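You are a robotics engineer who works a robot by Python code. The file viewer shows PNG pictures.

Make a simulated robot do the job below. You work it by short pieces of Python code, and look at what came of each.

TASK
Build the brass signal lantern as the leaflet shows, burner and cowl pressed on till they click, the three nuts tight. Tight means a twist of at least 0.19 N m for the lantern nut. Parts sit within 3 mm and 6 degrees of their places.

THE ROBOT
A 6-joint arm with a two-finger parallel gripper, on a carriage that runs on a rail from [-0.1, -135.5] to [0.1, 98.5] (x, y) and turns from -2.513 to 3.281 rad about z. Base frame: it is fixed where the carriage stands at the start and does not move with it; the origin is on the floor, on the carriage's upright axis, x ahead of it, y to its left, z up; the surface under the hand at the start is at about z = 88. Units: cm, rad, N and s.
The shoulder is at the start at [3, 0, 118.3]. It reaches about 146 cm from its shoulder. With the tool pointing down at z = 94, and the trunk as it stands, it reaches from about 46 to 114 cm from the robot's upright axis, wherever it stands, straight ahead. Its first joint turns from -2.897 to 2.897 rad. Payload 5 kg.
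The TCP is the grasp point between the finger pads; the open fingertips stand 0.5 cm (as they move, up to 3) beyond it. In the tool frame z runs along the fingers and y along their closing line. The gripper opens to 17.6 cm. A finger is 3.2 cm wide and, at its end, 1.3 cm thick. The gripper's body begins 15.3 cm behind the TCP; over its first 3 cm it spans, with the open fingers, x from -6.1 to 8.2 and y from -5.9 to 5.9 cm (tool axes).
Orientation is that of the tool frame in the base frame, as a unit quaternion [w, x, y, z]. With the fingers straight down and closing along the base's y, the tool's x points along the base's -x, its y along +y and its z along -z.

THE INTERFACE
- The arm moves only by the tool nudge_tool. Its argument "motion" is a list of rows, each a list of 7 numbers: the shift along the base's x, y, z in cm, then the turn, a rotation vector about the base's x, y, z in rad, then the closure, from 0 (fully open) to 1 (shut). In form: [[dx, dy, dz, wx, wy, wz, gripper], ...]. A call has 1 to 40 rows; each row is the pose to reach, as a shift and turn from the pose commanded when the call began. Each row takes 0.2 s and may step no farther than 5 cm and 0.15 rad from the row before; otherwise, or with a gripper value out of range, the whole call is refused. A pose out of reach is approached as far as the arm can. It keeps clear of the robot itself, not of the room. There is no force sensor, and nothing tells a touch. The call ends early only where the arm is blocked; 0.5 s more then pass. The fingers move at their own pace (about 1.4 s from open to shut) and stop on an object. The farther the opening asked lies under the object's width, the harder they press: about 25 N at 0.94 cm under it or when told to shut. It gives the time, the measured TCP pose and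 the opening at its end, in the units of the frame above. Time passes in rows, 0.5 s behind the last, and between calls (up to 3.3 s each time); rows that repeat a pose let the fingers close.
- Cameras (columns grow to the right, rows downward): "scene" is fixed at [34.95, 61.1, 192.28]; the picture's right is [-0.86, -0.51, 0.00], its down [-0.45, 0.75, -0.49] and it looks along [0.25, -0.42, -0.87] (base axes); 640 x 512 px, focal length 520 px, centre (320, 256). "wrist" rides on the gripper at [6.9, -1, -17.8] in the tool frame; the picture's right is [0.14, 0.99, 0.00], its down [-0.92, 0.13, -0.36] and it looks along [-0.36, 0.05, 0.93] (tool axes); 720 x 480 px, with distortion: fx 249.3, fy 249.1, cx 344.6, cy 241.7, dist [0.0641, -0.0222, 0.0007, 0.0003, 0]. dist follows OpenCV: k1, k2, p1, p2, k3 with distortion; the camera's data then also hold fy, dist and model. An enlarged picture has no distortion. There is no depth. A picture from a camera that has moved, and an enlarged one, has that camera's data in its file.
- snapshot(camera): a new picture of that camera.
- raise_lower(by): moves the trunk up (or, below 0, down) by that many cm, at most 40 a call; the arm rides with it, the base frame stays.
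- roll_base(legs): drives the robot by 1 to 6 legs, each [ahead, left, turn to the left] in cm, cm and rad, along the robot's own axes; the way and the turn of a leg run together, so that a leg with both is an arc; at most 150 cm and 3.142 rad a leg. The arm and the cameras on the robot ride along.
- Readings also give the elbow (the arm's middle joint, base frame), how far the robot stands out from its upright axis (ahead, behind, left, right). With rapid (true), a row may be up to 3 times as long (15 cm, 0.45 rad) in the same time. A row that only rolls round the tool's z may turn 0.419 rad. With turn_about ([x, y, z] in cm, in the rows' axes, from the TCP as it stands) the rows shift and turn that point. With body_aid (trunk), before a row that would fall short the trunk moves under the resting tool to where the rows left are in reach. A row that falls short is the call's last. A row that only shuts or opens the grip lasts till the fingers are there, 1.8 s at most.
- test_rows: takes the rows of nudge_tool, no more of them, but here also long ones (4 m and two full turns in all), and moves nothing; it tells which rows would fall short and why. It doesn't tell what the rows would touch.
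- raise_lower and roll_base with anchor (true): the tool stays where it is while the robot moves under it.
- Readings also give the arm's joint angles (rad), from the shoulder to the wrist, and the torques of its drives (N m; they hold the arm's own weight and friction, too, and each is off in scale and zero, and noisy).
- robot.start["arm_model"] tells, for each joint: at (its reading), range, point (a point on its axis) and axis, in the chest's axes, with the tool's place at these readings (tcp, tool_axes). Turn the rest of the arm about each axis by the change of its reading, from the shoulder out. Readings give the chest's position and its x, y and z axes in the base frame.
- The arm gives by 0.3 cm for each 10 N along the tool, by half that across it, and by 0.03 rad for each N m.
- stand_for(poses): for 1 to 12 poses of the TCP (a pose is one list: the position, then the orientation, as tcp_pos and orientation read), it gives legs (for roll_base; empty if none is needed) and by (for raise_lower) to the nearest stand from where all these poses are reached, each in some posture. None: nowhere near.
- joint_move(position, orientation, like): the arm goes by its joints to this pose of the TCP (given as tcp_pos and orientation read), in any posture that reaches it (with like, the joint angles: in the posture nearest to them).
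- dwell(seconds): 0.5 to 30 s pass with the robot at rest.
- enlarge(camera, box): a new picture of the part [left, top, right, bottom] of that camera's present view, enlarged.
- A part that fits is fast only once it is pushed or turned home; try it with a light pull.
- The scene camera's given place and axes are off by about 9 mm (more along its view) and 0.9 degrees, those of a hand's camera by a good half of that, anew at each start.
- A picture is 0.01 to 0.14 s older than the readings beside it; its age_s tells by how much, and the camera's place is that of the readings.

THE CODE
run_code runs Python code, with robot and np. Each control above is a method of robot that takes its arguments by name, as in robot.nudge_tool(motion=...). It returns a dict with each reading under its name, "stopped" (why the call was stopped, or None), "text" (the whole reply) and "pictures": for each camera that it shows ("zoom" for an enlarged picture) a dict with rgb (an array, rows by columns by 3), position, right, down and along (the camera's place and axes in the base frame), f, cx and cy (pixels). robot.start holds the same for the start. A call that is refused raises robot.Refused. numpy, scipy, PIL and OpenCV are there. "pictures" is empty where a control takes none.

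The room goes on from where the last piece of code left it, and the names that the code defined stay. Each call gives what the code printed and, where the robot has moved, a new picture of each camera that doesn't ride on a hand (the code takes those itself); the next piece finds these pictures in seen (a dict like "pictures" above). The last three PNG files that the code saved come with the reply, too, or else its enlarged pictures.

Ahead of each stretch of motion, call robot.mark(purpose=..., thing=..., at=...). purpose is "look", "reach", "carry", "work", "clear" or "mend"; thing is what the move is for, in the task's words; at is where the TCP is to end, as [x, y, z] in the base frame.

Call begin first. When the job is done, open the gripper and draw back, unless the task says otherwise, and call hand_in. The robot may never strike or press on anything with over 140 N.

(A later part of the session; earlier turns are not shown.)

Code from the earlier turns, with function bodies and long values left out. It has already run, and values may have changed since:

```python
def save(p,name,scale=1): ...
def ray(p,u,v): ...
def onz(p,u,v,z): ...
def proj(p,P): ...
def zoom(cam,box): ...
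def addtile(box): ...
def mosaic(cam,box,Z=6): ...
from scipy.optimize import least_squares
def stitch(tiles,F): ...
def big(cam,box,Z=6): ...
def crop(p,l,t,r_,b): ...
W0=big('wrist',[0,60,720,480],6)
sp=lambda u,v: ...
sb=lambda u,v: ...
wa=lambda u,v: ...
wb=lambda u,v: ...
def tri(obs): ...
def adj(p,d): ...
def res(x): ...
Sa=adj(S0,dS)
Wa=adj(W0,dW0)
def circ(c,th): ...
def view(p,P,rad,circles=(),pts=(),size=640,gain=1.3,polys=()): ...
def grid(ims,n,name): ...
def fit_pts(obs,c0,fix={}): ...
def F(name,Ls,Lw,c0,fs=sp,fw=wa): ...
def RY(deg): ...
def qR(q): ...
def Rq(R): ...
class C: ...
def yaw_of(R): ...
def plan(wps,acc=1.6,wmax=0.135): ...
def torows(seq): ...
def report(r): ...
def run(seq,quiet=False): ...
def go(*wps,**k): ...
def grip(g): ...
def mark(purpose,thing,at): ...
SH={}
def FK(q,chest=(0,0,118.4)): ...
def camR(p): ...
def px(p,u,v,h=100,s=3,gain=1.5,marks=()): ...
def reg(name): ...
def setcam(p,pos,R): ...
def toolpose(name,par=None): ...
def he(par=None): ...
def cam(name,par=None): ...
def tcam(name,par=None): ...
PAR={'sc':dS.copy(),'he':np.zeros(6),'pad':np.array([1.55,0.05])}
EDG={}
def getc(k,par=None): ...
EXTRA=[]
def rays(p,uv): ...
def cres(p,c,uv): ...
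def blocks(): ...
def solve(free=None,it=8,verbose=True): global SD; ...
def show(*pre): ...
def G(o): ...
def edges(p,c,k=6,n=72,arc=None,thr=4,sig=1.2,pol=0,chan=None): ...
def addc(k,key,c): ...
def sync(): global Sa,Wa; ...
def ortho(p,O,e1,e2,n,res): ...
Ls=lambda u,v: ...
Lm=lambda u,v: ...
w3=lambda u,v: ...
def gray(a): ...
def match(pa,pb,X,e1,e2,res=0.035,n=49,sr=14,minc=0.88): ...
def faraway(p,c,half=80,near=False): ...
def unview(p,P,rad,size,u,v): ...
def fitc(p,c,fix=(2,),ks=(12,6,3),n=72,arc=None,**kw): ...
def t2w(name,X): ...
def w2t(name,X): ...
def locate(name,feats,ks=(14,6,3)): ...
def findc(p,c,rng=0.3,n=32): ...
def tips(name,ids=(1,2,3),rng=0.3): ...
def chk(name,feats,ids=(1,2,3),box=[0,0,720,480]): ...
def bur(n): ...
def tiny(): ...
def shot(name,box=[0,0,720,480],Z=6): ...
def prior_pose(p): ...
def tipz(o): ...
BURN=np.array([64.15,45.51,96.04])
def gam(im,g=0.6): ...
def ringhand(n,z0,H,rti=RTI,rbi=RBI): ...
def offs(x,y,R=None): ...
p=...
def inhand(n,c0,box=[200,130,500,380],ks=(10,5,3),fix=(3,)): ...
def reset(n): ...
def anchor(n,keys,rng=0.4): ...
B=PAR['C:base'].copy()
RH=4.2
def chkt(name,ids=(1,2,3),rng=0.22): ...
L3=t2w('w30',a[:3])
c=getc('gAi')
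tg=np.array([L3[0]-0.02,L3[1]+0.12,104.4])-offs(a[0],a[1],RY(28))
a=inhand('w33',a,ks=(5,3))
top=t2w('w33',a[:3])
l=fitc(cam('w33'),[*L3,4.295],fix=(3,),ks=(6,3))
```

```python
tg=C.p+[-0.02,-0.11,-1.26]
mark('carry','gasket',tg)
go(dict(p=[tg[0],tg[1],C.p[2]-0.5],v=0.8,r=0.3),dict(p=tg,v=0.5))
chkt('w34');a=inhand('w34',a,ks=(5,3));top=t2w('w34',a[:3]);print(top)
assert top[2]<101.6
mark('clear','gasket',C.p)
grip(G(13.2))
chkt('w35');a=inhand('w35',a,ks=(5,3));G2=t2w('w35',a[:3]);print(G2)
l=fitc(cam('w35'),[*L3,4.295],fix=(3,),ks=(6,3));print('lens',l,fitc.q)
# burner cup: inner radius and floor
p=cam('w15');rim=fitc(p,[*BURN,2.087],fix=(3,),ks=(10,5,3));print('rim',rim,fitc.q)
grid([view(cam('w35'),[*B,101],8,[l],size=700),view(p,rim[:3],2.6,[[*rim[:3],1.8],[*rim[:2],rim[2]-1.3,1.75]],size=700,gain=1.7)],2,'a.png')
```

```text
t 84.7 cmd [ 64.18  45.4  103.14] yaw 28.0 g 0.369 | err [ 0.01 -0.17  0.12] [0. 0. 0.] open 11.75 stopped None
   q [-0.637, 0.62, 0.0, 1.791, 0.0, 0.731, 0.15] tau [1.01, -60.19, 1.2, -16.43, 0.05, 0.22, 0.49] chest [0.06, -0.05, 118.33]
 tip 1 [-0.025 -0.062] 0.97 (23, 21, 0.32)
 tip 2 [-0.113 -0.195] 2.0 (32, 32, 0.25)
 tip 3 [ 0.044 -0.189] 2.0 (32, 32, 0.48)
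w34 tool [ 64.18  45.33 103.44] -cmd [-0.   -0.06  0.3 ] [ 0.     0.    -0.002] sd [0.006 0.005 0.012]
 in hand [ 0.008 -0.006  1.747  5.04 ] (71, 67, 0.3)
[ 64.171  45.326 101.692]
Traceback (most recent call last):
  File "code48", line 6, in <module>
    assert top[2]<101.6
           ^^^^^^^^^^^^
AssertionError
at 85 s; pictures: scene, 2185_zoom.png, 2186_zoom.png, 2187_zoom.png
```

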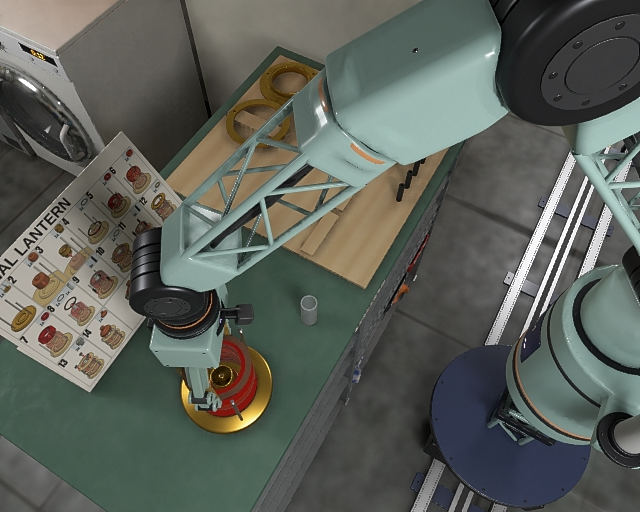

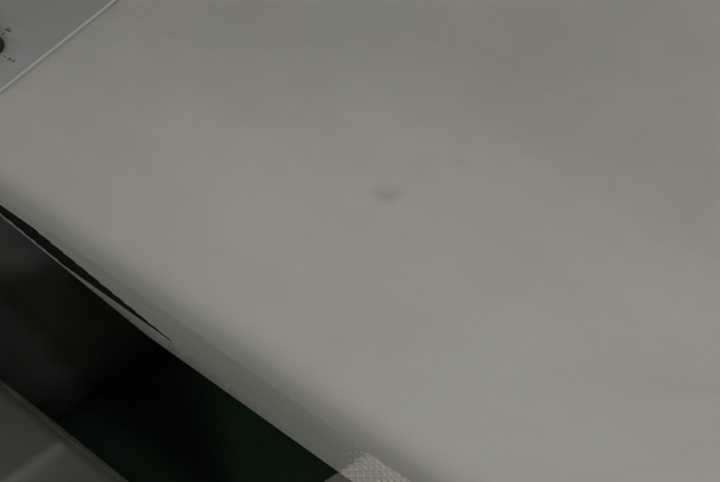

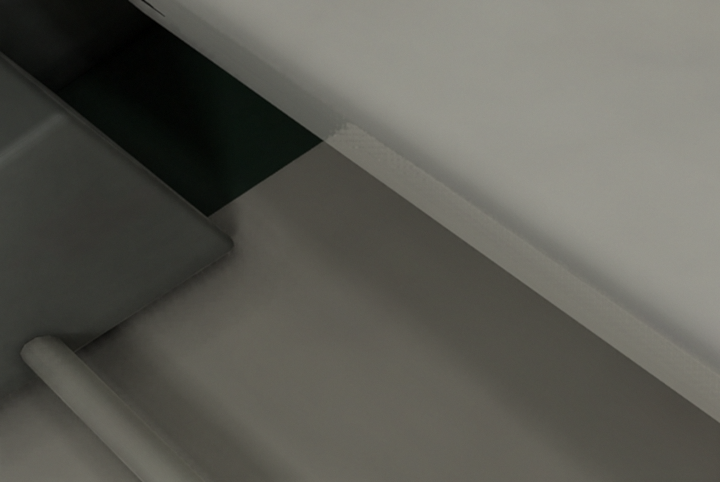

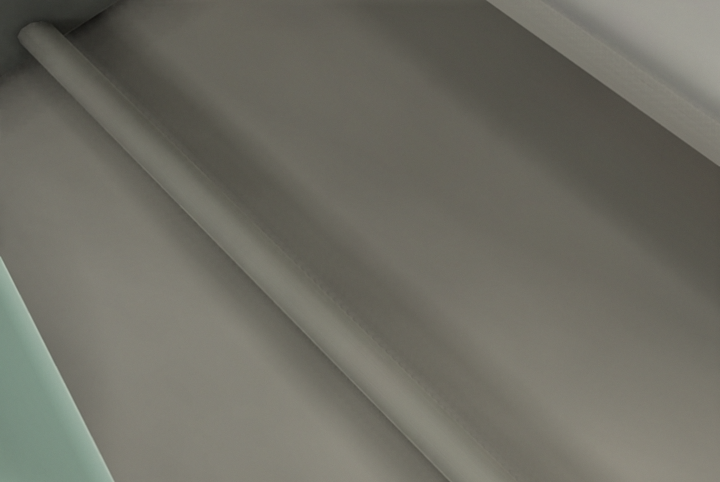

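```python
tiny()
mark('clear','gasket',C.p+[0,0,0.2])
run([(C.p+[0,0,0.2],C.R,G(13.2))])
chkt('w35');a=inhand('w35',a,ks=(12,5,3));G2=t2w('w35',a[:3]);print(G2)
l=fitc(cam('w35'),[*L3,4.295],fix=(3,),ks=(6,3));print('lens',l,fitc.q)
p=cam('w15');rim=fitc(p,[*BURN,2.087],fix=(3,),ks=(10,5,3));print('rim',rim,fitc.q)
grid([view(cam('w35'),[*B,101],8,[l,[*G2,5.04],[*G2,6.06]],size=700),view(p,rim[:3],2.6,[[*rim[:3],1.8],[*rim[:2],rim[2]-1.3,1.75]],size=700,gain=1.7)],2,'a.png')
```

```text
t 85.6 cmd [ 64.18  45.4  103.34] yaw 28.0 g 0.250 | err [-0.16 -0.13  0.07] [0. 0. 0.] open 13.22 stopped None
   q [-0.637, 0.618, 0.0, 1.792, 0.0, 0.731, 0.15] tau [0.33, -61.16, 0.99, -16.76, 0.31, 0.54, 0.4] chest [0.06, -0.05, 118.33]
 tip 1 [-0.324  0.082] 1.07 (16, 14, 0.49)
 tip 2 [ 0.044 -0.017] 2.0 (32, 32, 0.09)
 tip 3 [ 0.031 -0.012] 2.0 (32, 32, 0.27)
w35 tool [ 64.09  45.28 103.38] -cmd [-0.09 -0.12  0.04] [ 0.    -0.    -0.002] sd [0.008 0.01  0.018]
 in hand [-0.051 -0.002  1.851  5.04 ] (72, 68, 0.25)
[ 64.139  45.298 101.525]
lens [ 64.186  45.347 101.634   4.295] (72, 72, 0.23)
rim [64.163 45.494 96.048  2.087] (71, 57, 0.7)
at 86 s; pictures: scene, z.png, a.png
```

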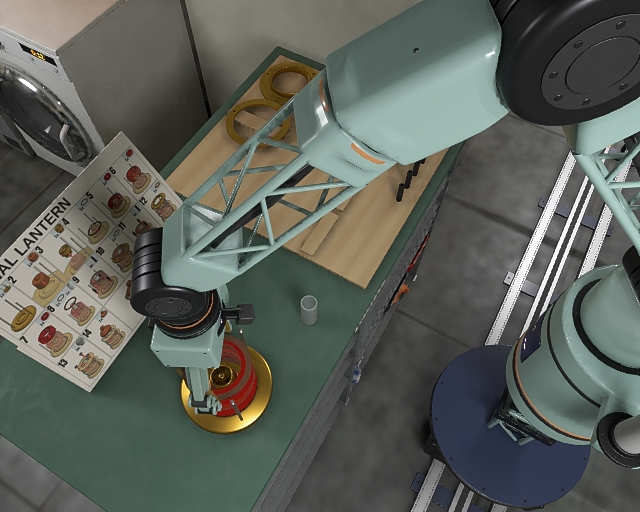

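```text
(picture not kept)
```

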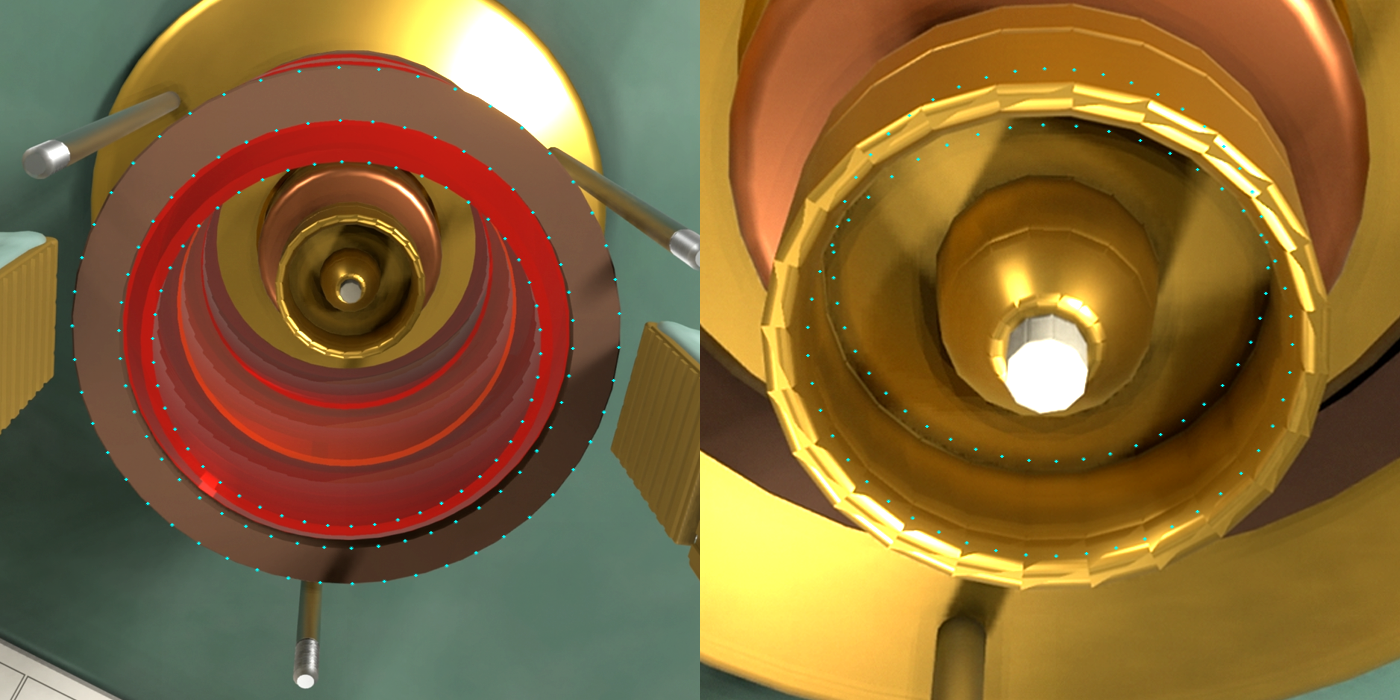

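```python
ch=PAR['P:chim'];addc('cho','ch',[*ch,1.68]);addc('chi','ch',[*ch,1.42])
for kk in(6,3):
    for s in('S0','w0'):
        EDG[s,'cho']=(edges(cam(s),getc('cho'),kk,36,pol=-1),2.0);EDG[s,'chi']=(edges(cam(s),getc('chi'),kk,36,pol=1),2.0)
    solve(lambda q:q in('C:ch','Z:cho','Z:chi'),verbose=False)
c=getc('chi');print(getc('cho'),c,PAR['P:tA'])
tg=np.array([c[0],c[1]+0.12,96.35])
mark('reach','chimney',tg)
go(dict(p=[C.p[0],C.p[1],109],r=3),dict(p=[tg[0],tg[1],107],r=5,g=G(6)),dict(p=tg,v=2.5,g=G(5.2)))
shot('w36');reg('w36');anchor('w36',['chi'])
locate('w36',[('chi',None),('cho',None)],ks=(4,3))
X=w2t('w36',getc('chi')[:3]);print(X)
grid([gam(view(cam('w36'),c[:3]-[0,0,3],6,[c,getc('cho'),[*c[:2],88,1.68]],size=600),0.8)],1,'a.png')
```

```text
[57.653 24.483 95.915  1.682] [57.653 24.483 95.958  1.394] [109.654 -45.436  87.9  ]
t 89.1 cmd [57.65 24.6  96.35] yaw 28.0 g 0.705 | err [ 0.14  0.02 -0.04] [ 0.004 -0.001  0.   ] open 5.2 stopped None
   q [-0.421, 0.548, 0.0, 2.201, 0.009, 0.389, -0.075] tau [-0.41, -52.24, 0.96, -10.18, 0.29, 0.36, 0.49] chest [0.06, -0.05, 118.33]
  chi [ 0.06 -0.02] 2.0 (32, 32, 0.26)
w36 tool [57.64 24.6  96.33] -cmd [-0.01 -0.01 -0.02] [ 0.004 -0.001 -0.   ] sd [0.008 0.006 0.024] [np.float64(0.3), np.float64(0.5)]
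[ 0.045 -0.106  0.37 ]
at 89 s; pictures: scene, a.png
```

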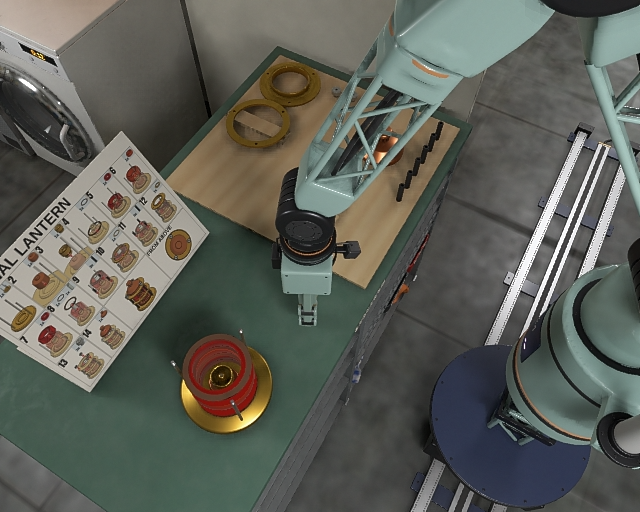

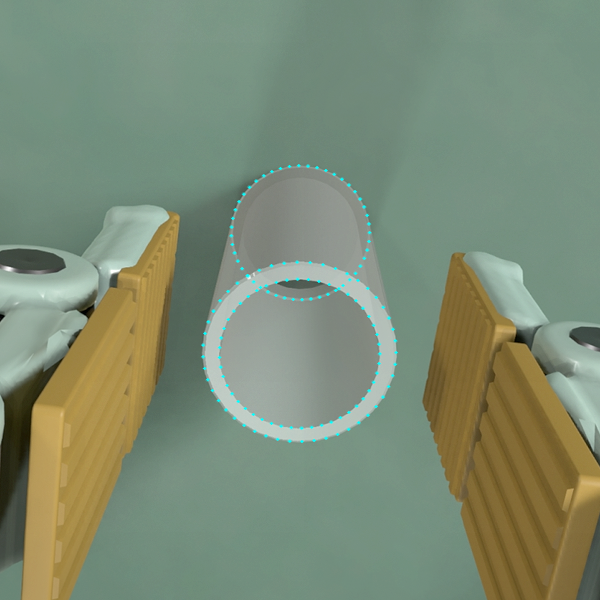

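```python
grip(G(2.7))
CHH=7.96
def chimhand(n,z=0.39):
    a=inhand(n,[0.04,0,z,1.394],ks=(10,5,3),fix=(2,3))
    b=fitc(tcam(n),[a[0],a[1],z+CHH,1.682],fix=(2,3),ks=(6,3),arc=[(-80,80)]);print(' bottom',b,fitc.q);return a,b
a,b=chimhand('w37')
tg=np.array([64.18,45.49+0.08,105.05])-offs(b[0],b[1])
mark('carry','chimney',tg)
go(dict(p=[C.p[0],C.p[1],114.5],r=4),dict(p=[tg[0],tg[1],114.5],r=2.5),dict(p=tg,v=2.5))
chkt('w38');a,b=chimhand('w38')
p=cam('w38');l=fitc(p,[*G2,5.04],fix=(2,3),ks=(6,3));print('gasket',l,fitc.q)
rim2=fitc(p,rim,fix=(2,3),ks=(6,3));print('rim',rim2,fitc.q)
bw=t2w('w38',b[:3]);print('bottom',bw,'top',t2w('w38',a[:3]))
grid([gam(view(p,[*B,98],5,[rim2,[*bw,1.682]],size=700),0.8)],1,'a.png')
```

```text
t 89.9 cmd [57.65 24.6  96.35] yaw 28.0 g 0.847 | err [ 0.14  0.02 -0.06] [ 0.004 -0.001  0.   ] open 3.24 stopped None
   q [-0.421, 0.548, 0.0, 2.201, 0.009, 0.389, -0.077] tau [0.49, -52.31, 1.34, -10.89, 0.47, 0.4, 0.55] chest [0.06, -0.05, 118.33]
 in hand [0.036 0.019 0.39  1.394] (72, 72, 0.25)
 bottom [ 0.058 -0.073  8.35   1.682] (32, 32, 0.19)
t 93.6 cmd [ 64.2   45.66 105.05] yaw 28.0 g 0.847 | err [-0.09  0.04  0.1 ] [0.001 0.002 0.   ] open 3.24 stopped None
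   q [-0.641, 0.604, 0.0, 1.772, 0.003, 0.768, 0.15] tau [0.39, -62.4, 2.04, -17.35, 0.1, 0.48, 0.5] chest [0.05, -0.05, 118.33]
 tip 1 [ 0.039 -0.04 ] 1.23 (31, 29, 0.4)
 tip 2 [0.072 0.007] 2.0 (32, 32, 0.1)
 tip 3 [0.003 0.034] 2.0 (32, 32, 0.17)
w38 tool [ 64.14  45.69 105.05] -cmd [-0.06  0.03  0.  ] [0.001 0.004 0.   ] sd [0.007 0.006 0.014]
 in hand [0.033 0.018 0.39  1.394] (72, 72, 0.16)
 bottom [ 0.063 -0.072  8.35   1.682] (31, 30, 0.2)
gasket [ 64.128  45.303 101.525   5.04 ] (55, 49, 0.3)
rim [64.139 45.443 96.048  2.087] (61, 52, 0.46)
bottom [64.086 45.605 96.704] top [ 64.098  45.693 104.664]
at 94 s; pictures: scene, a.png
```

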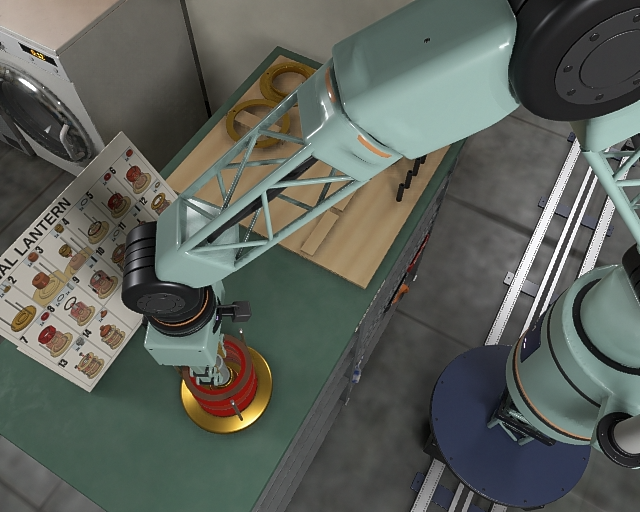

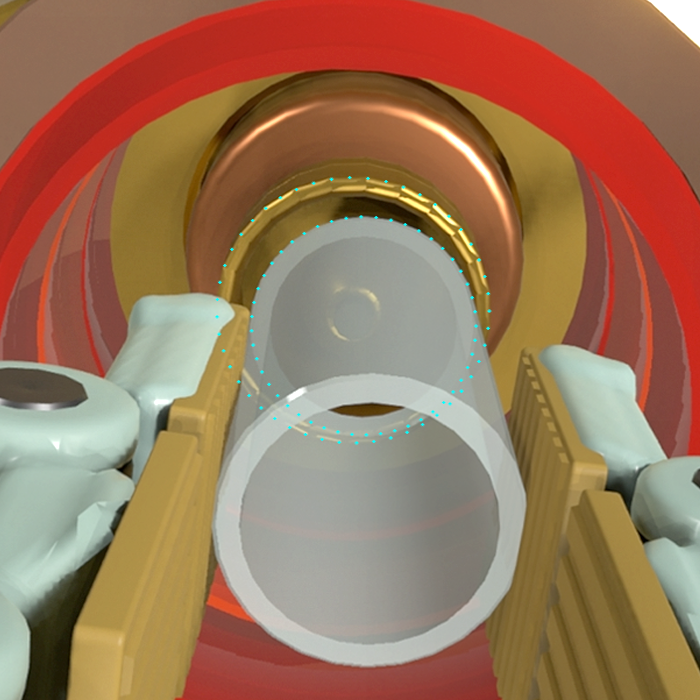

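```python
tg=C.p+[0.06,-0.15,-2.0]
mark('carry','chimney',tg)
go(dict(p=[tg[0],tg[1],C.p[2]-0.5],v=0.8,r=0.3),dict(p=tg,v=0.5))
chkt('w39');a,b=chimhand('w39');a=inhand('w39',a,ks=(3,3))
print('bottom',t2w('w39',b[:3]),'top',t2w('w39',a[:3]))
grid([gam(view(cam('w39'),[*B,98],5,[rim2],size=600),0.8)],1,'a.png')
```

```text
t 95.0 cmd [ 64.26  45.51 103.05] yaw 28.0 g 0.847 | err [ 0.05 -0.09  0.21] [0.003 0.003 0.   ] open 3.24 stopped None
   q [-0.635, 0.621, 0.0, 1.784, 0.007, 0.738, 0.141] tau [0.53, -57.31, 1.02, -14.11, 0.24, 0.15, 0.49] chest [0.05, -0.07, 118.34]
 tip 1 [0.109 0.013] 1.28 (28, 28, 0.41)
 tip 2 [ 0.095 -0.006] 2.0 (32, 32, 0.15)
 tip 3 [0.105 0.02 ] 2.0 (32, 32, 0.25)
w39 tool [ 64.25  45.38 103.34] -cmd [-0.   -0.13  0.29] [0.003 0.004 0.   ] sd [0.006 0.006 0.012]
 in hand [0.037 0.009 0.39  1.394] (72, 72, 0.13)
 bottom [ 0.029 -0.021  8.35   1.682] (32, 25, 0.44)
 in hand [0.038 0.009 0.387 1.394] (72, 72, 0.14)
bottom [64.206 45.379 94.99 ] top [ 64.214  45.375 102.954]
at 95 s; pictures: scene, a.png
```

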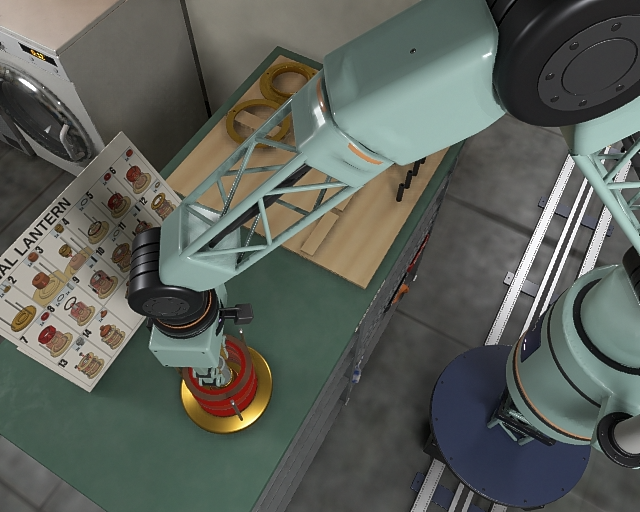

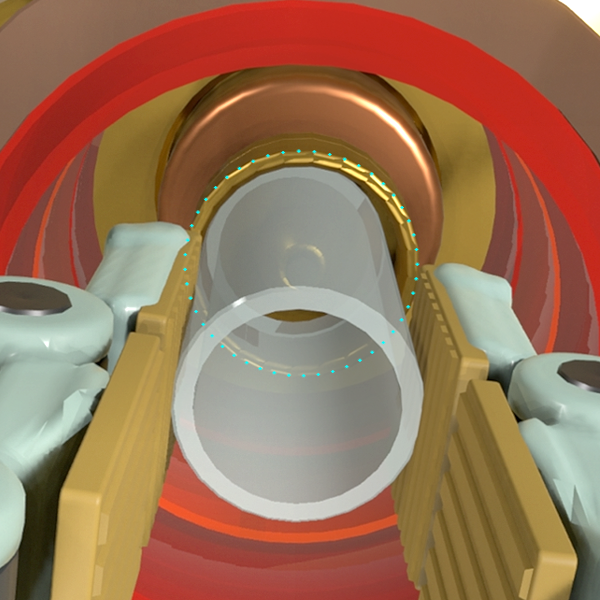

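```python
mark('clear','chimney',C.p+[0,0,0.25])
run([(C.p+[0,0,0.25],C.R,G(4.3))])
chkt('w40');a=inhand('w40',a,ks=(8,3));CHT=t2w('w40',a[:3]);print('chimney top',CHT)
K1=[('w1',-1,w3(582,568)),('w1',1,w3(1074,635)),('w2',-1,w3(662,575)),('w2',1,w3(1000,622)),('w0',-1,wa(286,832)),('w0',1,wb(755,867))]
K2=[('w1',-1,w3(472,641)),('w1',1,w3(1180,732)),('w2',-1,w3(588,648)),('w2',1,w3(1074,712)),('w0',1,wb(1300,1225))]
PU=[('w1',-1,(1626,1442)),('w1',1,(2528,1566)),('w0',-1,wa(495,850)),('w0',1,wb(565,843))]
for K in(K1,K2,PU):
    s=least_squares(lambda x:np.concatenate([proj(tcam(n),[x[0],b*(SH[n]['open']/2+x[1]),tipz(SH[n]['open'])-x[2]])[0]-uv for n,b,uv in K]),[2,1,4]);print(s.x,np.abs(s.fun).max())
grid([view(cam('S1'),[54.2,0.2,106],11,size=800,gain=1.2),view(tcam('w40'),[0,0,-1],7,size=800)],2,'a.png')
```

```text
t 95.7 cmd [ 64.26  45.51 103.3 ] yaw 28.0 g 0.756 | err [ 0.02 -0.11 -0.08] [ 0.002  0.    -0.002] open 4.28 stopped None
   q [-0.635, 0.62, 0.0, 1.789, 0.005, 0.733, 0.143] tau [1.19, -62.14, 0.93, -17.49, 0.34, 0.53, 0.52] chest [0.06, -0.04, 118.33]
 tip 1 [0.026 0.01 ] 1.28 (31, 30, 0.48)
 tip 2 [-0.016 -0.062] 2.0 (32, 32, 0.2)
 tip 3 [ 0.053 -0.037] 2.0 (32, 32, 0.35)
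w40 tool [ 64.24  45.37 103.34] -cmd [-0.02 -0.14  0.04] [ 0.003  0.002 -0.   ] sd [0.006 0.005 0.012]
 in hand [ 0.042 -0.007  0.384  1.394] (72, 72, 0.16)
chimney top [ 64.206  45.344 102.96 ]
[1.748 1.762 4.661] 4.10967770354091
[1.772 1.86  9.648] 6.841703248429894
[1.617 0.17  4.207] 7.299777481944147
at 96 s; pictures: scene, a.png
```

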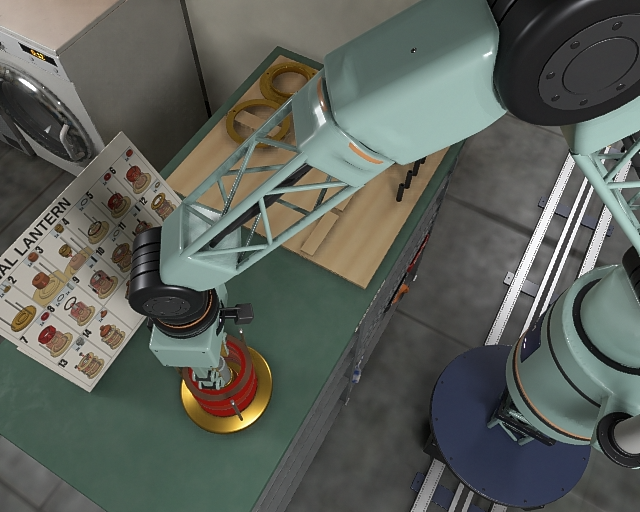

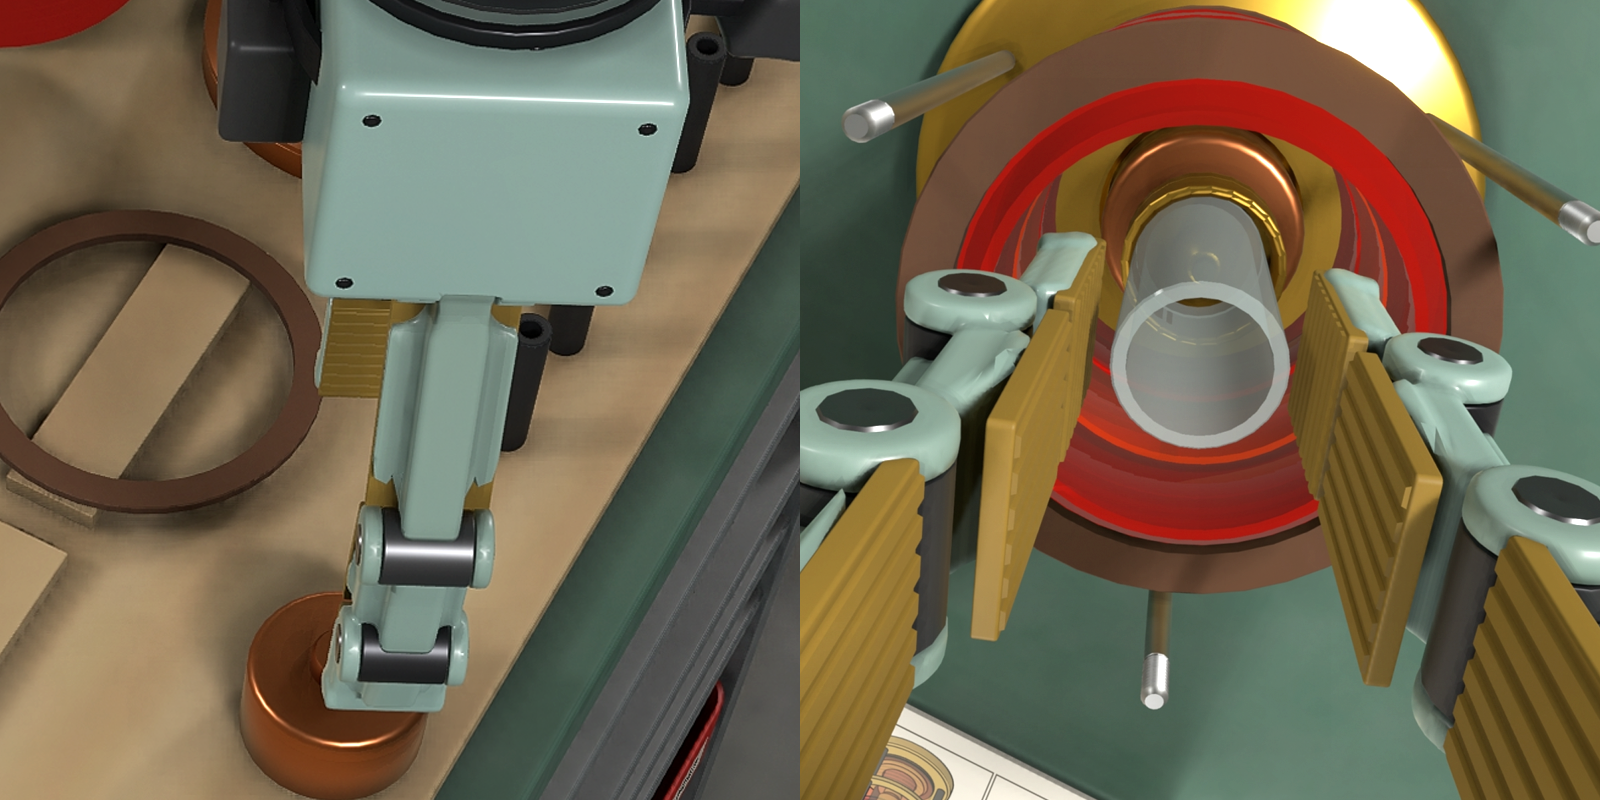

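```python
zs=getc('sh5')[2];print(zs,getc('sh5'),getc('sh4'))
for i in range(6):
    PAR['Z:sh%d'%i]=np.array([zs,0.385])
    EXTRA.append((['Z:sh%d'%i,'Z:sh5'],lambda P,c,i=i:(P['Z:sh%d'%i]-P['Z:sh5'])/0.01,0))
    PAR['C:s%d'%i]=PAR['P:s%d'%i][:2].copy()
    for s in['S0','w0']+(['w1'] if i>=2 else [])+(['w2'] if i>=4 else []):
        c=findc(cam(s),getc('sh%d'%i),0.15)
        if c is not None:EDG[s,'sh%d'%i]=(edges(cam(s),c,2,16,pol=1),2.0)
solve();show('C:s','Z:sh5','P:s','P:bC','P:tA','P:tB','C:base','P:r1t','P:r2t','P:r3t','P:r1b','he')
print([(i,getc('sh%d'%i)) for i in range(6)])
r=robot.snapshot(camera='scene');S3=big('scene',[240,0,520,170],6);SH['S3']=S3
save(gam(S3['rgb'],0.8),'a.png',0.9)
save(gam(W0['rgb'][0:2586,0:1500],0.7),'b.png',0.4)
```

```text
94.52893549311581 [ 54.418 -12.57   94.529   0.384] [ 54.406 -17.074  94.523   0.388]
cost 417.8 n 527
he [-0.05   0.018  0.821 -0.004  0.008 -0.005] [0.037 0.017 0.118 0.001 0.001 0.001]
P:bC [50.528 12.397 88.713] [0.048 0.048 0.137]
P:tA [109.622 -45.421  87.938] [0.178 0.164 0.211]
P:tB [ 47.996 -45.343  87.939] [0.059 0.156 0.212]
P:r1t [ 63.954  38.02  103.411] [0.032 0.026 0.119]
P:r2t [ 70.719  48.896 103.412] [0.035 0.028 0.119]
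P:r1b [63.952 38.046 89.526] [0.041 0.036 0.125]
P:s0 [ 54.409 -35.076  94.6  ] [0.056 0.07  0.135]
P:s1 [ 54.397 -30.549  94.6  ] [0.054 0.065 0.134]
P:s2 [ 54.416 -26.042  94.597] [0.051 0.061 0.134]
P:s3 [ 54.417 -21.551  94.602] [0.051 0.055 0.134]
P:s4 [ 54.416 -17.019  94.598] [0.047 0.051 0.133]
P:s5 [ 54.418 -12.54   94.6  ] [0.046 0.045 0.134]
P:r3t [ 57.917  49.314 103.411] [0.032 0.029 0.119]
C:s0 [ 54.383 -35.008] [0.047 0.053]
C:s1 [ 54.393 -30.511] [0.046 0.05 ]
C:s2 [ 54.4   -26.035] [0.043 0.046]
C:s3 [ 54.41  -21.545] [0.041 0.041]
C:s4 [ 54.415 -17.015] [0.04  0.038]
C:s5 [ 54.413 -12.492] [0.039 0.034]
Z:sh5 [94.638  0.375] [0.125 0.004]
C:base [64.191 45.411] [0.032 0.027]
Z:sh57 [92.462  5.748] [0.]
[(0, array([ 54.383, -35.008,  94.638,   0.372])), (1, array([ 54.393, -30.511,  94.638,   0.371])), (2, array([ 54.4  , -26.035,  94.639,   0.377])), (3, array([ 54.41 , -21.545,  94.639,   0.377])), (4, array([ 54.415, -17.015,  94.644,   0.378])), (5, array([ 54.413, -12.492,  94.638,   0.375]))]
at 96 s; pictures: a.png, b.png
```

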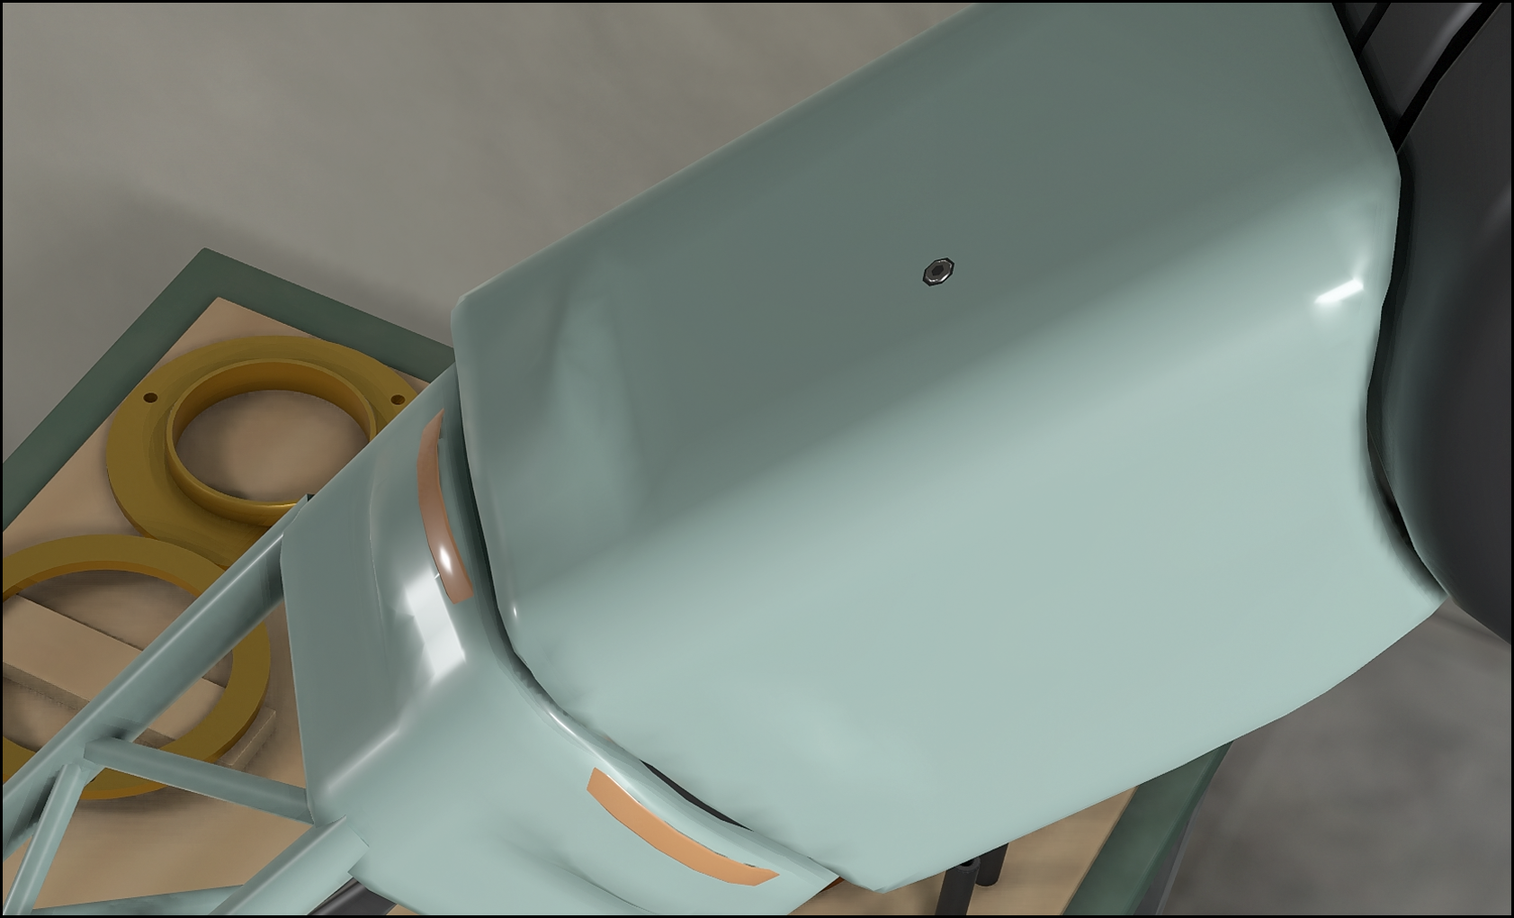

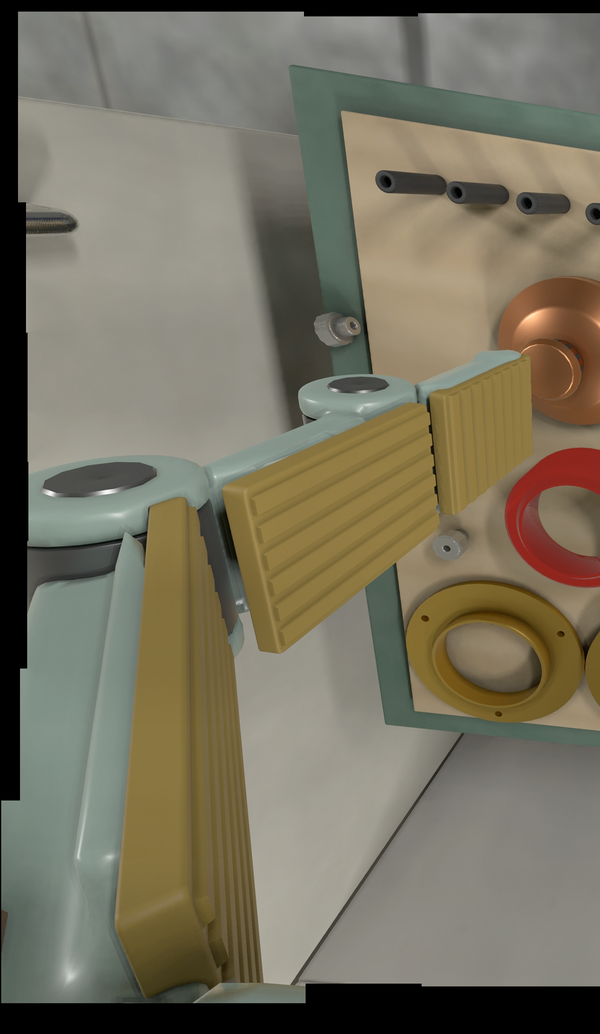

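```python
sync()
def vline(obs):
    A=[];b=[]
    for p,uv in obs:
        d=ray(p,*uv);n=np.array([-d[1],d[0]]);n/=np.linalg.norm(n);A.append(n);b.append(n@p['position'][:2])
    return np.linalg.lstsq(np.array(A),np.array(b),rcond=None)[0]
print('near edge',vline([(Wa,(50,242)),(Wa,(742,337)),(Sa,sp(1843,490)),(Sa,sp(1888,350))]))
print('far edge',vline([(Wa,(1155,1837)),(Wa,(742,2455)),(Sa,sp(205,5)),(Sa,sp(308,440))]))
print('handle end',tri([(Wa,(185,560)),(Sa,sp(1766,158))]))
print(PAR['P:nutL'],PAR['P:nut1'])
grid([gam(view(cam(s),PAR['P:nutL']+[0,-1,0],4,size=600,gain=1.4),0.8) for s in('S0','w0')],2,'a.png')
```

```text
near edge [ 52.756 -65.67 ]
far edge [162.927 -65.24 ]
handle end (array([ 61.02 , -62.507,  88.951]), [np.float64(0.1752268945353773), np.float64(0.17522689453535864)])
[ 65.857 -42.288  89.282] [ 84.463 -35.509  90.954]
at 96 s; pictures: a.png
```

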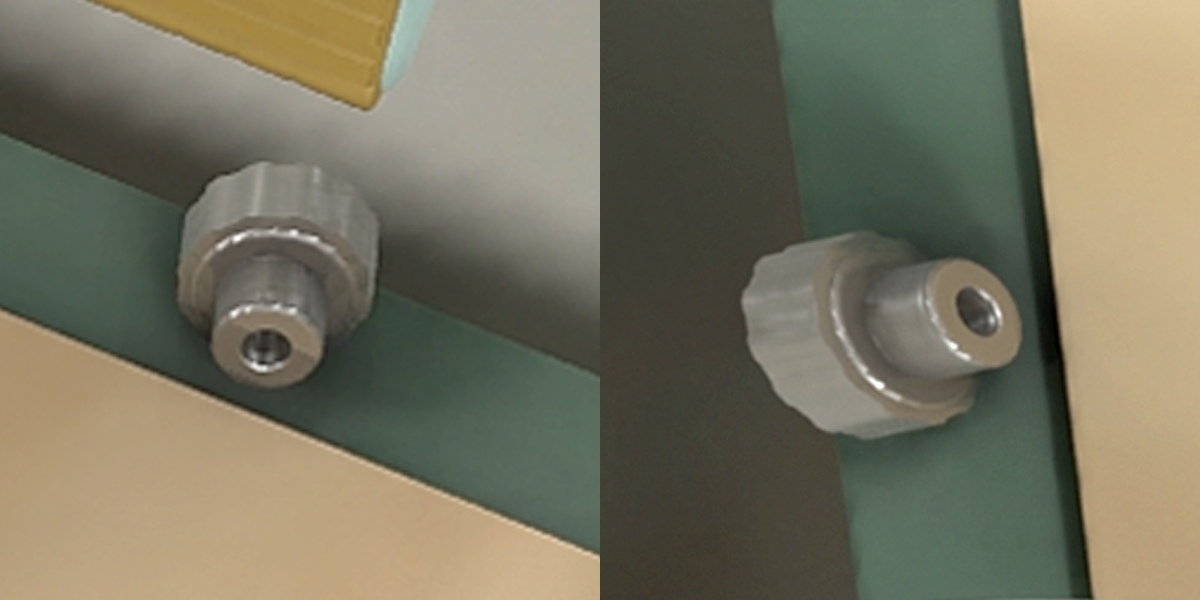

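```python
SOFF=0.9;SPH=5.9
def sp_reach(i,yaw,pre):
    c=getc('sh%d'%i);tg=np.array([c[0],c[1]+0.12,95.05])-offs(SOFF,0,RY(yaw))
    seq=plan(pre+[dict(p=[tg[0],tg[1],105],r=4,g=G(3.0),yaw=yaw),dict(p=tg,v=2.5)])
    t=robot.test_rows(motion=torows(seq[:40]))['text'];assert 'every row' in t,t
    mark('reach','spacer',tg);run(seq)
    n='sp%d_a'%i;shot(n);reg(n)
    X=w2t(n,c[:3]);a=findc(tcam(n),[*X,0.376],0.45);print('pred',X,'seen',a,round(findc.score,2),fitc.q)
    return n,a
n,a=sp_reach(5,-92,[dict(p=[C.p[0],C.p[1],110],r=3)])
grid([gam(view(tcam(n),a[:3]+[0,0,2],5,[a,[a[0],a[1],a[2],0.75],[a[0],a[1],a[2]+SPH,0.75]],size=700),0.6)],1,'a.png')
```

```text
t 101.1 cmd [ 54.38 -13.27  95.05] yaw -92.0 g 0.830 | err [-0.02 -0.14  0.06] [ 0.     0.003 -0.002] open 2.98 stopped None
   q [0.255, 0.52, 0.0, 2.351, -0.003, 0.272, 1.356] tau [0.61, -49.23, 1.82, -8.47, 0.31, 0.46, 0.42] chest [0.06, -0.05, 118.33]
pred [ 0.949 -0.016  0.444] seen [0.903 0.167 0.444 0.376] 1.86 (26, 18, 0.59)
at 101 s; pictures: scene, a.png
```

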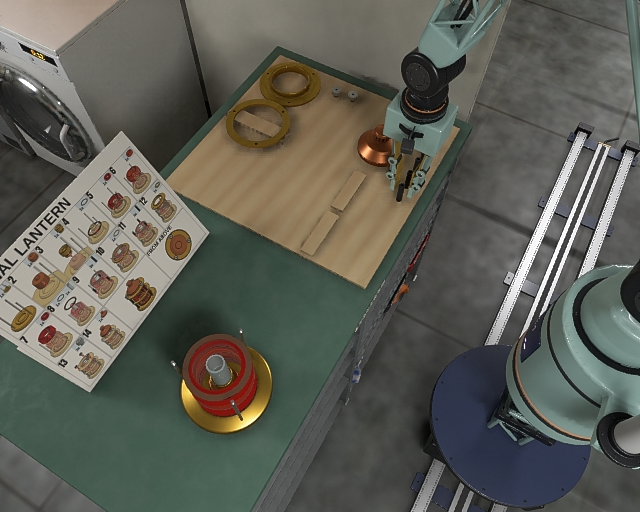

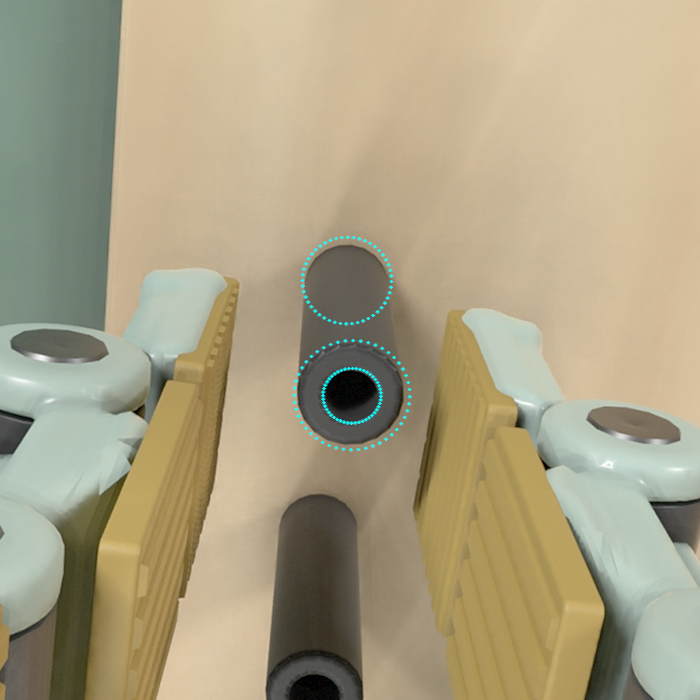

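```python
p=tcam(n)
h=fitc(p,a,fix=(2,),ks=(4,2),n=36,pol=1);print(h,fitc.q)
o=fitc(p,[h[0],h[1],h[2],0.69],fix=(2,),ks=(5,3),arc=[(70,290)],pol=1,thr=10);print(o,fitc.q)
Rt=toolpose(n)[1];dn=Rt.inv().apply([0,0,-SPH])
bb=fitc(p,[o[0]+dn[0],o[1]+dn[1],h[2]+SPH,0.69],fix=(2,),ks=(5,3),arc=[(-90,90)],pol=1,thr=10);print(bb,fitc.q,dn)
SRO,SRB,SRH=o[3],bb[3],h[3]
d=offs(0,h[1])
mark('reach','spacer',C.p+d)
run([(C.p+d,C.R,G(2.2)),(C.p+d,C.R,G(0.4))])
def sphand(n,z,x0=SOFF):
    if n not in SH:shot(n,[250,130,450,330]);reg(n)
    p=tcam(n);h=findc(p,[x0,0,z,SRH],0.3);h=fitc(p,h,fix=(2,3),ks=(3,2),n=36,pol=1);q1=fitc.q
    o=fitc(p,[*h[:3],SRO],fix=(2,3),ks=(4,2),arc=[(70,290)],pol=1,thr=6);q2=fitc.q
    b=fitc(p,[h[0],h[1],z+SPH,SRB],fix=(2,3),ks=(8,4,2),arc=[(-75,75)],pol=1,thr=6)
    print(' hole',h,q1,'outer',o[:2],q2,'foot',b,fitc.q);return h,b
zt=h[2];h,b=sphand('sp5_b',zt)
grid([gam(view(tcam('sp5_b'),h[:3]+[0,0,2],3,[h,b],size=600),0.6)],1,'a.png')
```

```text
[0.894 0.147 0.444 0.358] (28, 28, 0.11)
[0.917 0.142 0.444 0.693] (44, 43, 0.22)
[0.812 0.175 6.344 0.712] (34, 33, 0.15) [-0.003  0.008  5.9  ]
t 102.0 cmd [ 54.53 -13.28  95.05] yaw -92.0 g 0.977 | err [-0.1  -0.13 -0.21] [ 0.     0.003 -0.002] open 1.41 stopped None
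   q [0.257, 0.52, 0.0, 2.347, -0.002, 0.274, 1.354] tau [0.79, -50.55, 0.98, -8.82, 0.39, 0.31, 0.4] chest [0.06, -0.05, 118.33]
 hole [ 0.977 -0.012  0.444  0.358] (28, 27, 0.13) outer [ 1.004 -0.011] (40, 38, 0.27) foot [0.894 0.013 6.344 0.712] (29, 29, 0.14)
at 102 s; pictures: scene, a.png
```

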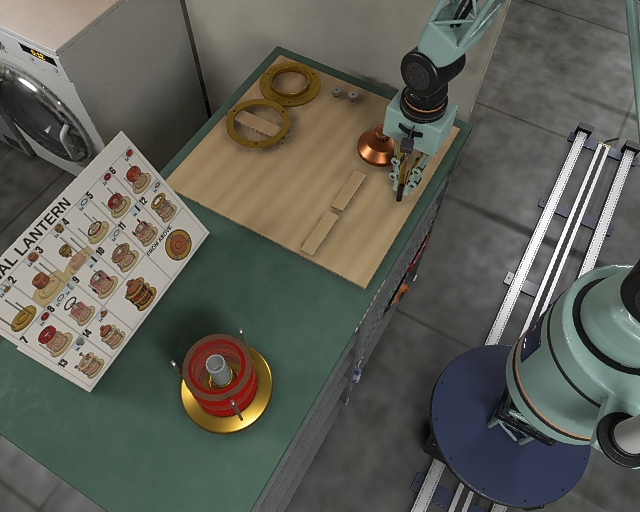

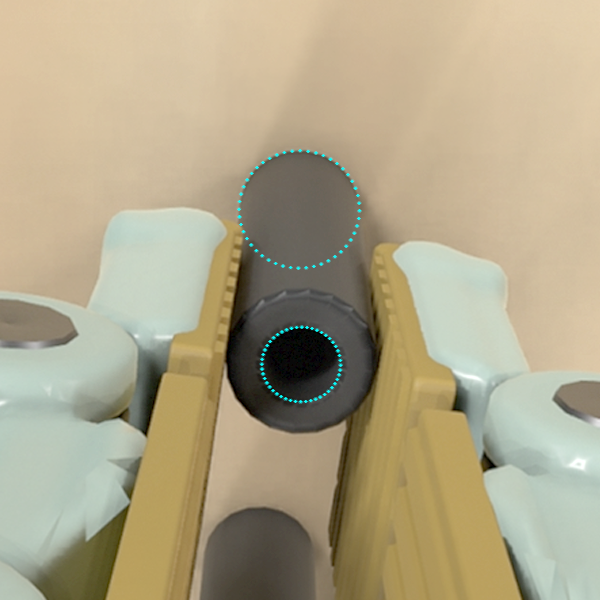

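```python
addc('g2i','g2',[*G2,5.04]);addc('g2o','g2',[*G2,6.06]);addc('cht','cht',[*CHT,1.394]);addc('l3','l3',[*L3,4.295])
for s in('w35','w38','w40'):
    for k in('g2i','l3')+(('cht',) if s=='w40' else()):EDG[s,k]=(edges(cam(s),getc(k),5,60),2.0)
solve(lambda q:q in('C:g2','Z:g2i','C:l3','Z:l3','C:cht'));print(getc('g2i'),getc('l3'),getc('cht'))
def rod(i): return PAR['P:r%dt'%i].copy()
RYAW={1:-92,2:28,3:148}
def sp_carry(i,h,via):
    R=RY(RYAW[i]);tg=rod(i)+[0,0.1,0.55+h[2]+5.85]-offs(h[0],h[1],R)
    seq=plan([dict(p=[C.p[0],C.p[1],104],r=3)]+via+[dict(p=[tg[0],tg[1],112.5],r=1.5,yaw=RYAW[i]),dict(p=tg,v=1.5)])
    t=robot.test_rows(motion=torows(seq[:40]))['text'];assert 'every row' in t,t
    mark('carry','spacer',tg);run(seq)
def loc_top(n,ids,feats=('g2i','l3')):
    shot(n);reg(n);anchor(n,['cht'],0.3);tips(n,ids,0.2);locate(n,[(k,None) for k in feats+('cht',)],ks=(5,3))
sp_carry(1,h,[dict(p=[58,15,112.5],r=10)])
loc_top('sp5_c',(2,3));h,b=sphand('sp5_c',zt,h[0])
foot=t2w('sp5_c',[h[0],h[1],h[2]+5.85]);print(foot,rod(1),foot-rod(1))
SH['S4']=big('scene',[190,280,300,400],6)
grid([gam(view(cam('sp5_c'),rod(1),9,[getc('g2i'),[*rod(1),0.3]],size=700),0.7),gam(view(cam('S4'),rod(1),6,[[*foot,0.7]],size=700),0.7)],2,'a.png')
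```

```text
cost 117.3 n 10
[ 64.129  45.278 101.579   5.019] [ 64.221  45.353 101.556   4.311] [ 64.223  45.328 102.96    1.394]
t 106.1 cmd [ 63.93  37.14 110.25] yaw -92.0 g 0.977 | err [-0.01 -0.04 -0.12] [ 0.     0.003 -0.002] open 1.41 stopped None
   q [-0.546, 0.494, 0.0, 1.857, 0.0, 0.792, 2.154] tau [0.0, -56.65, 1.72, -16.95, 0.33, 0.47, 0.57] chest [0.06, -0.04, 118.33]
  cht [0.06 0.03] 1.97 (32, 32, 0.2)
 tip 2 [ 0.    -0.002] 1.91 (32, 32, 0.34)
 tip 3 [0.006 0.003] 2.0 (32, 32, 0.15)
sp5_c tool [ 63.93  37.02 110.2 ] -cmd [-0.   -0.12 -0.05] [-0.     0.001 -0.003] sd [0.011 0.008 0.015] [np.float64(1.2), np.float64(1.1), np.float64(0.4)]
 hole [ 0.992 -0.029  0.444  0.358] (14, 13, 0.28) outer [ 1.024 -0.033] (38, 38, 0.23) foot [0.843 0.038 6.344 0.712] (30, 30, 0.21)
[ 63.928  38.016 103.909] [ 63.954  38.02  103.411] [-0.027 -0.004  0.499]
at 106 s; pictures: scene, a.png
```

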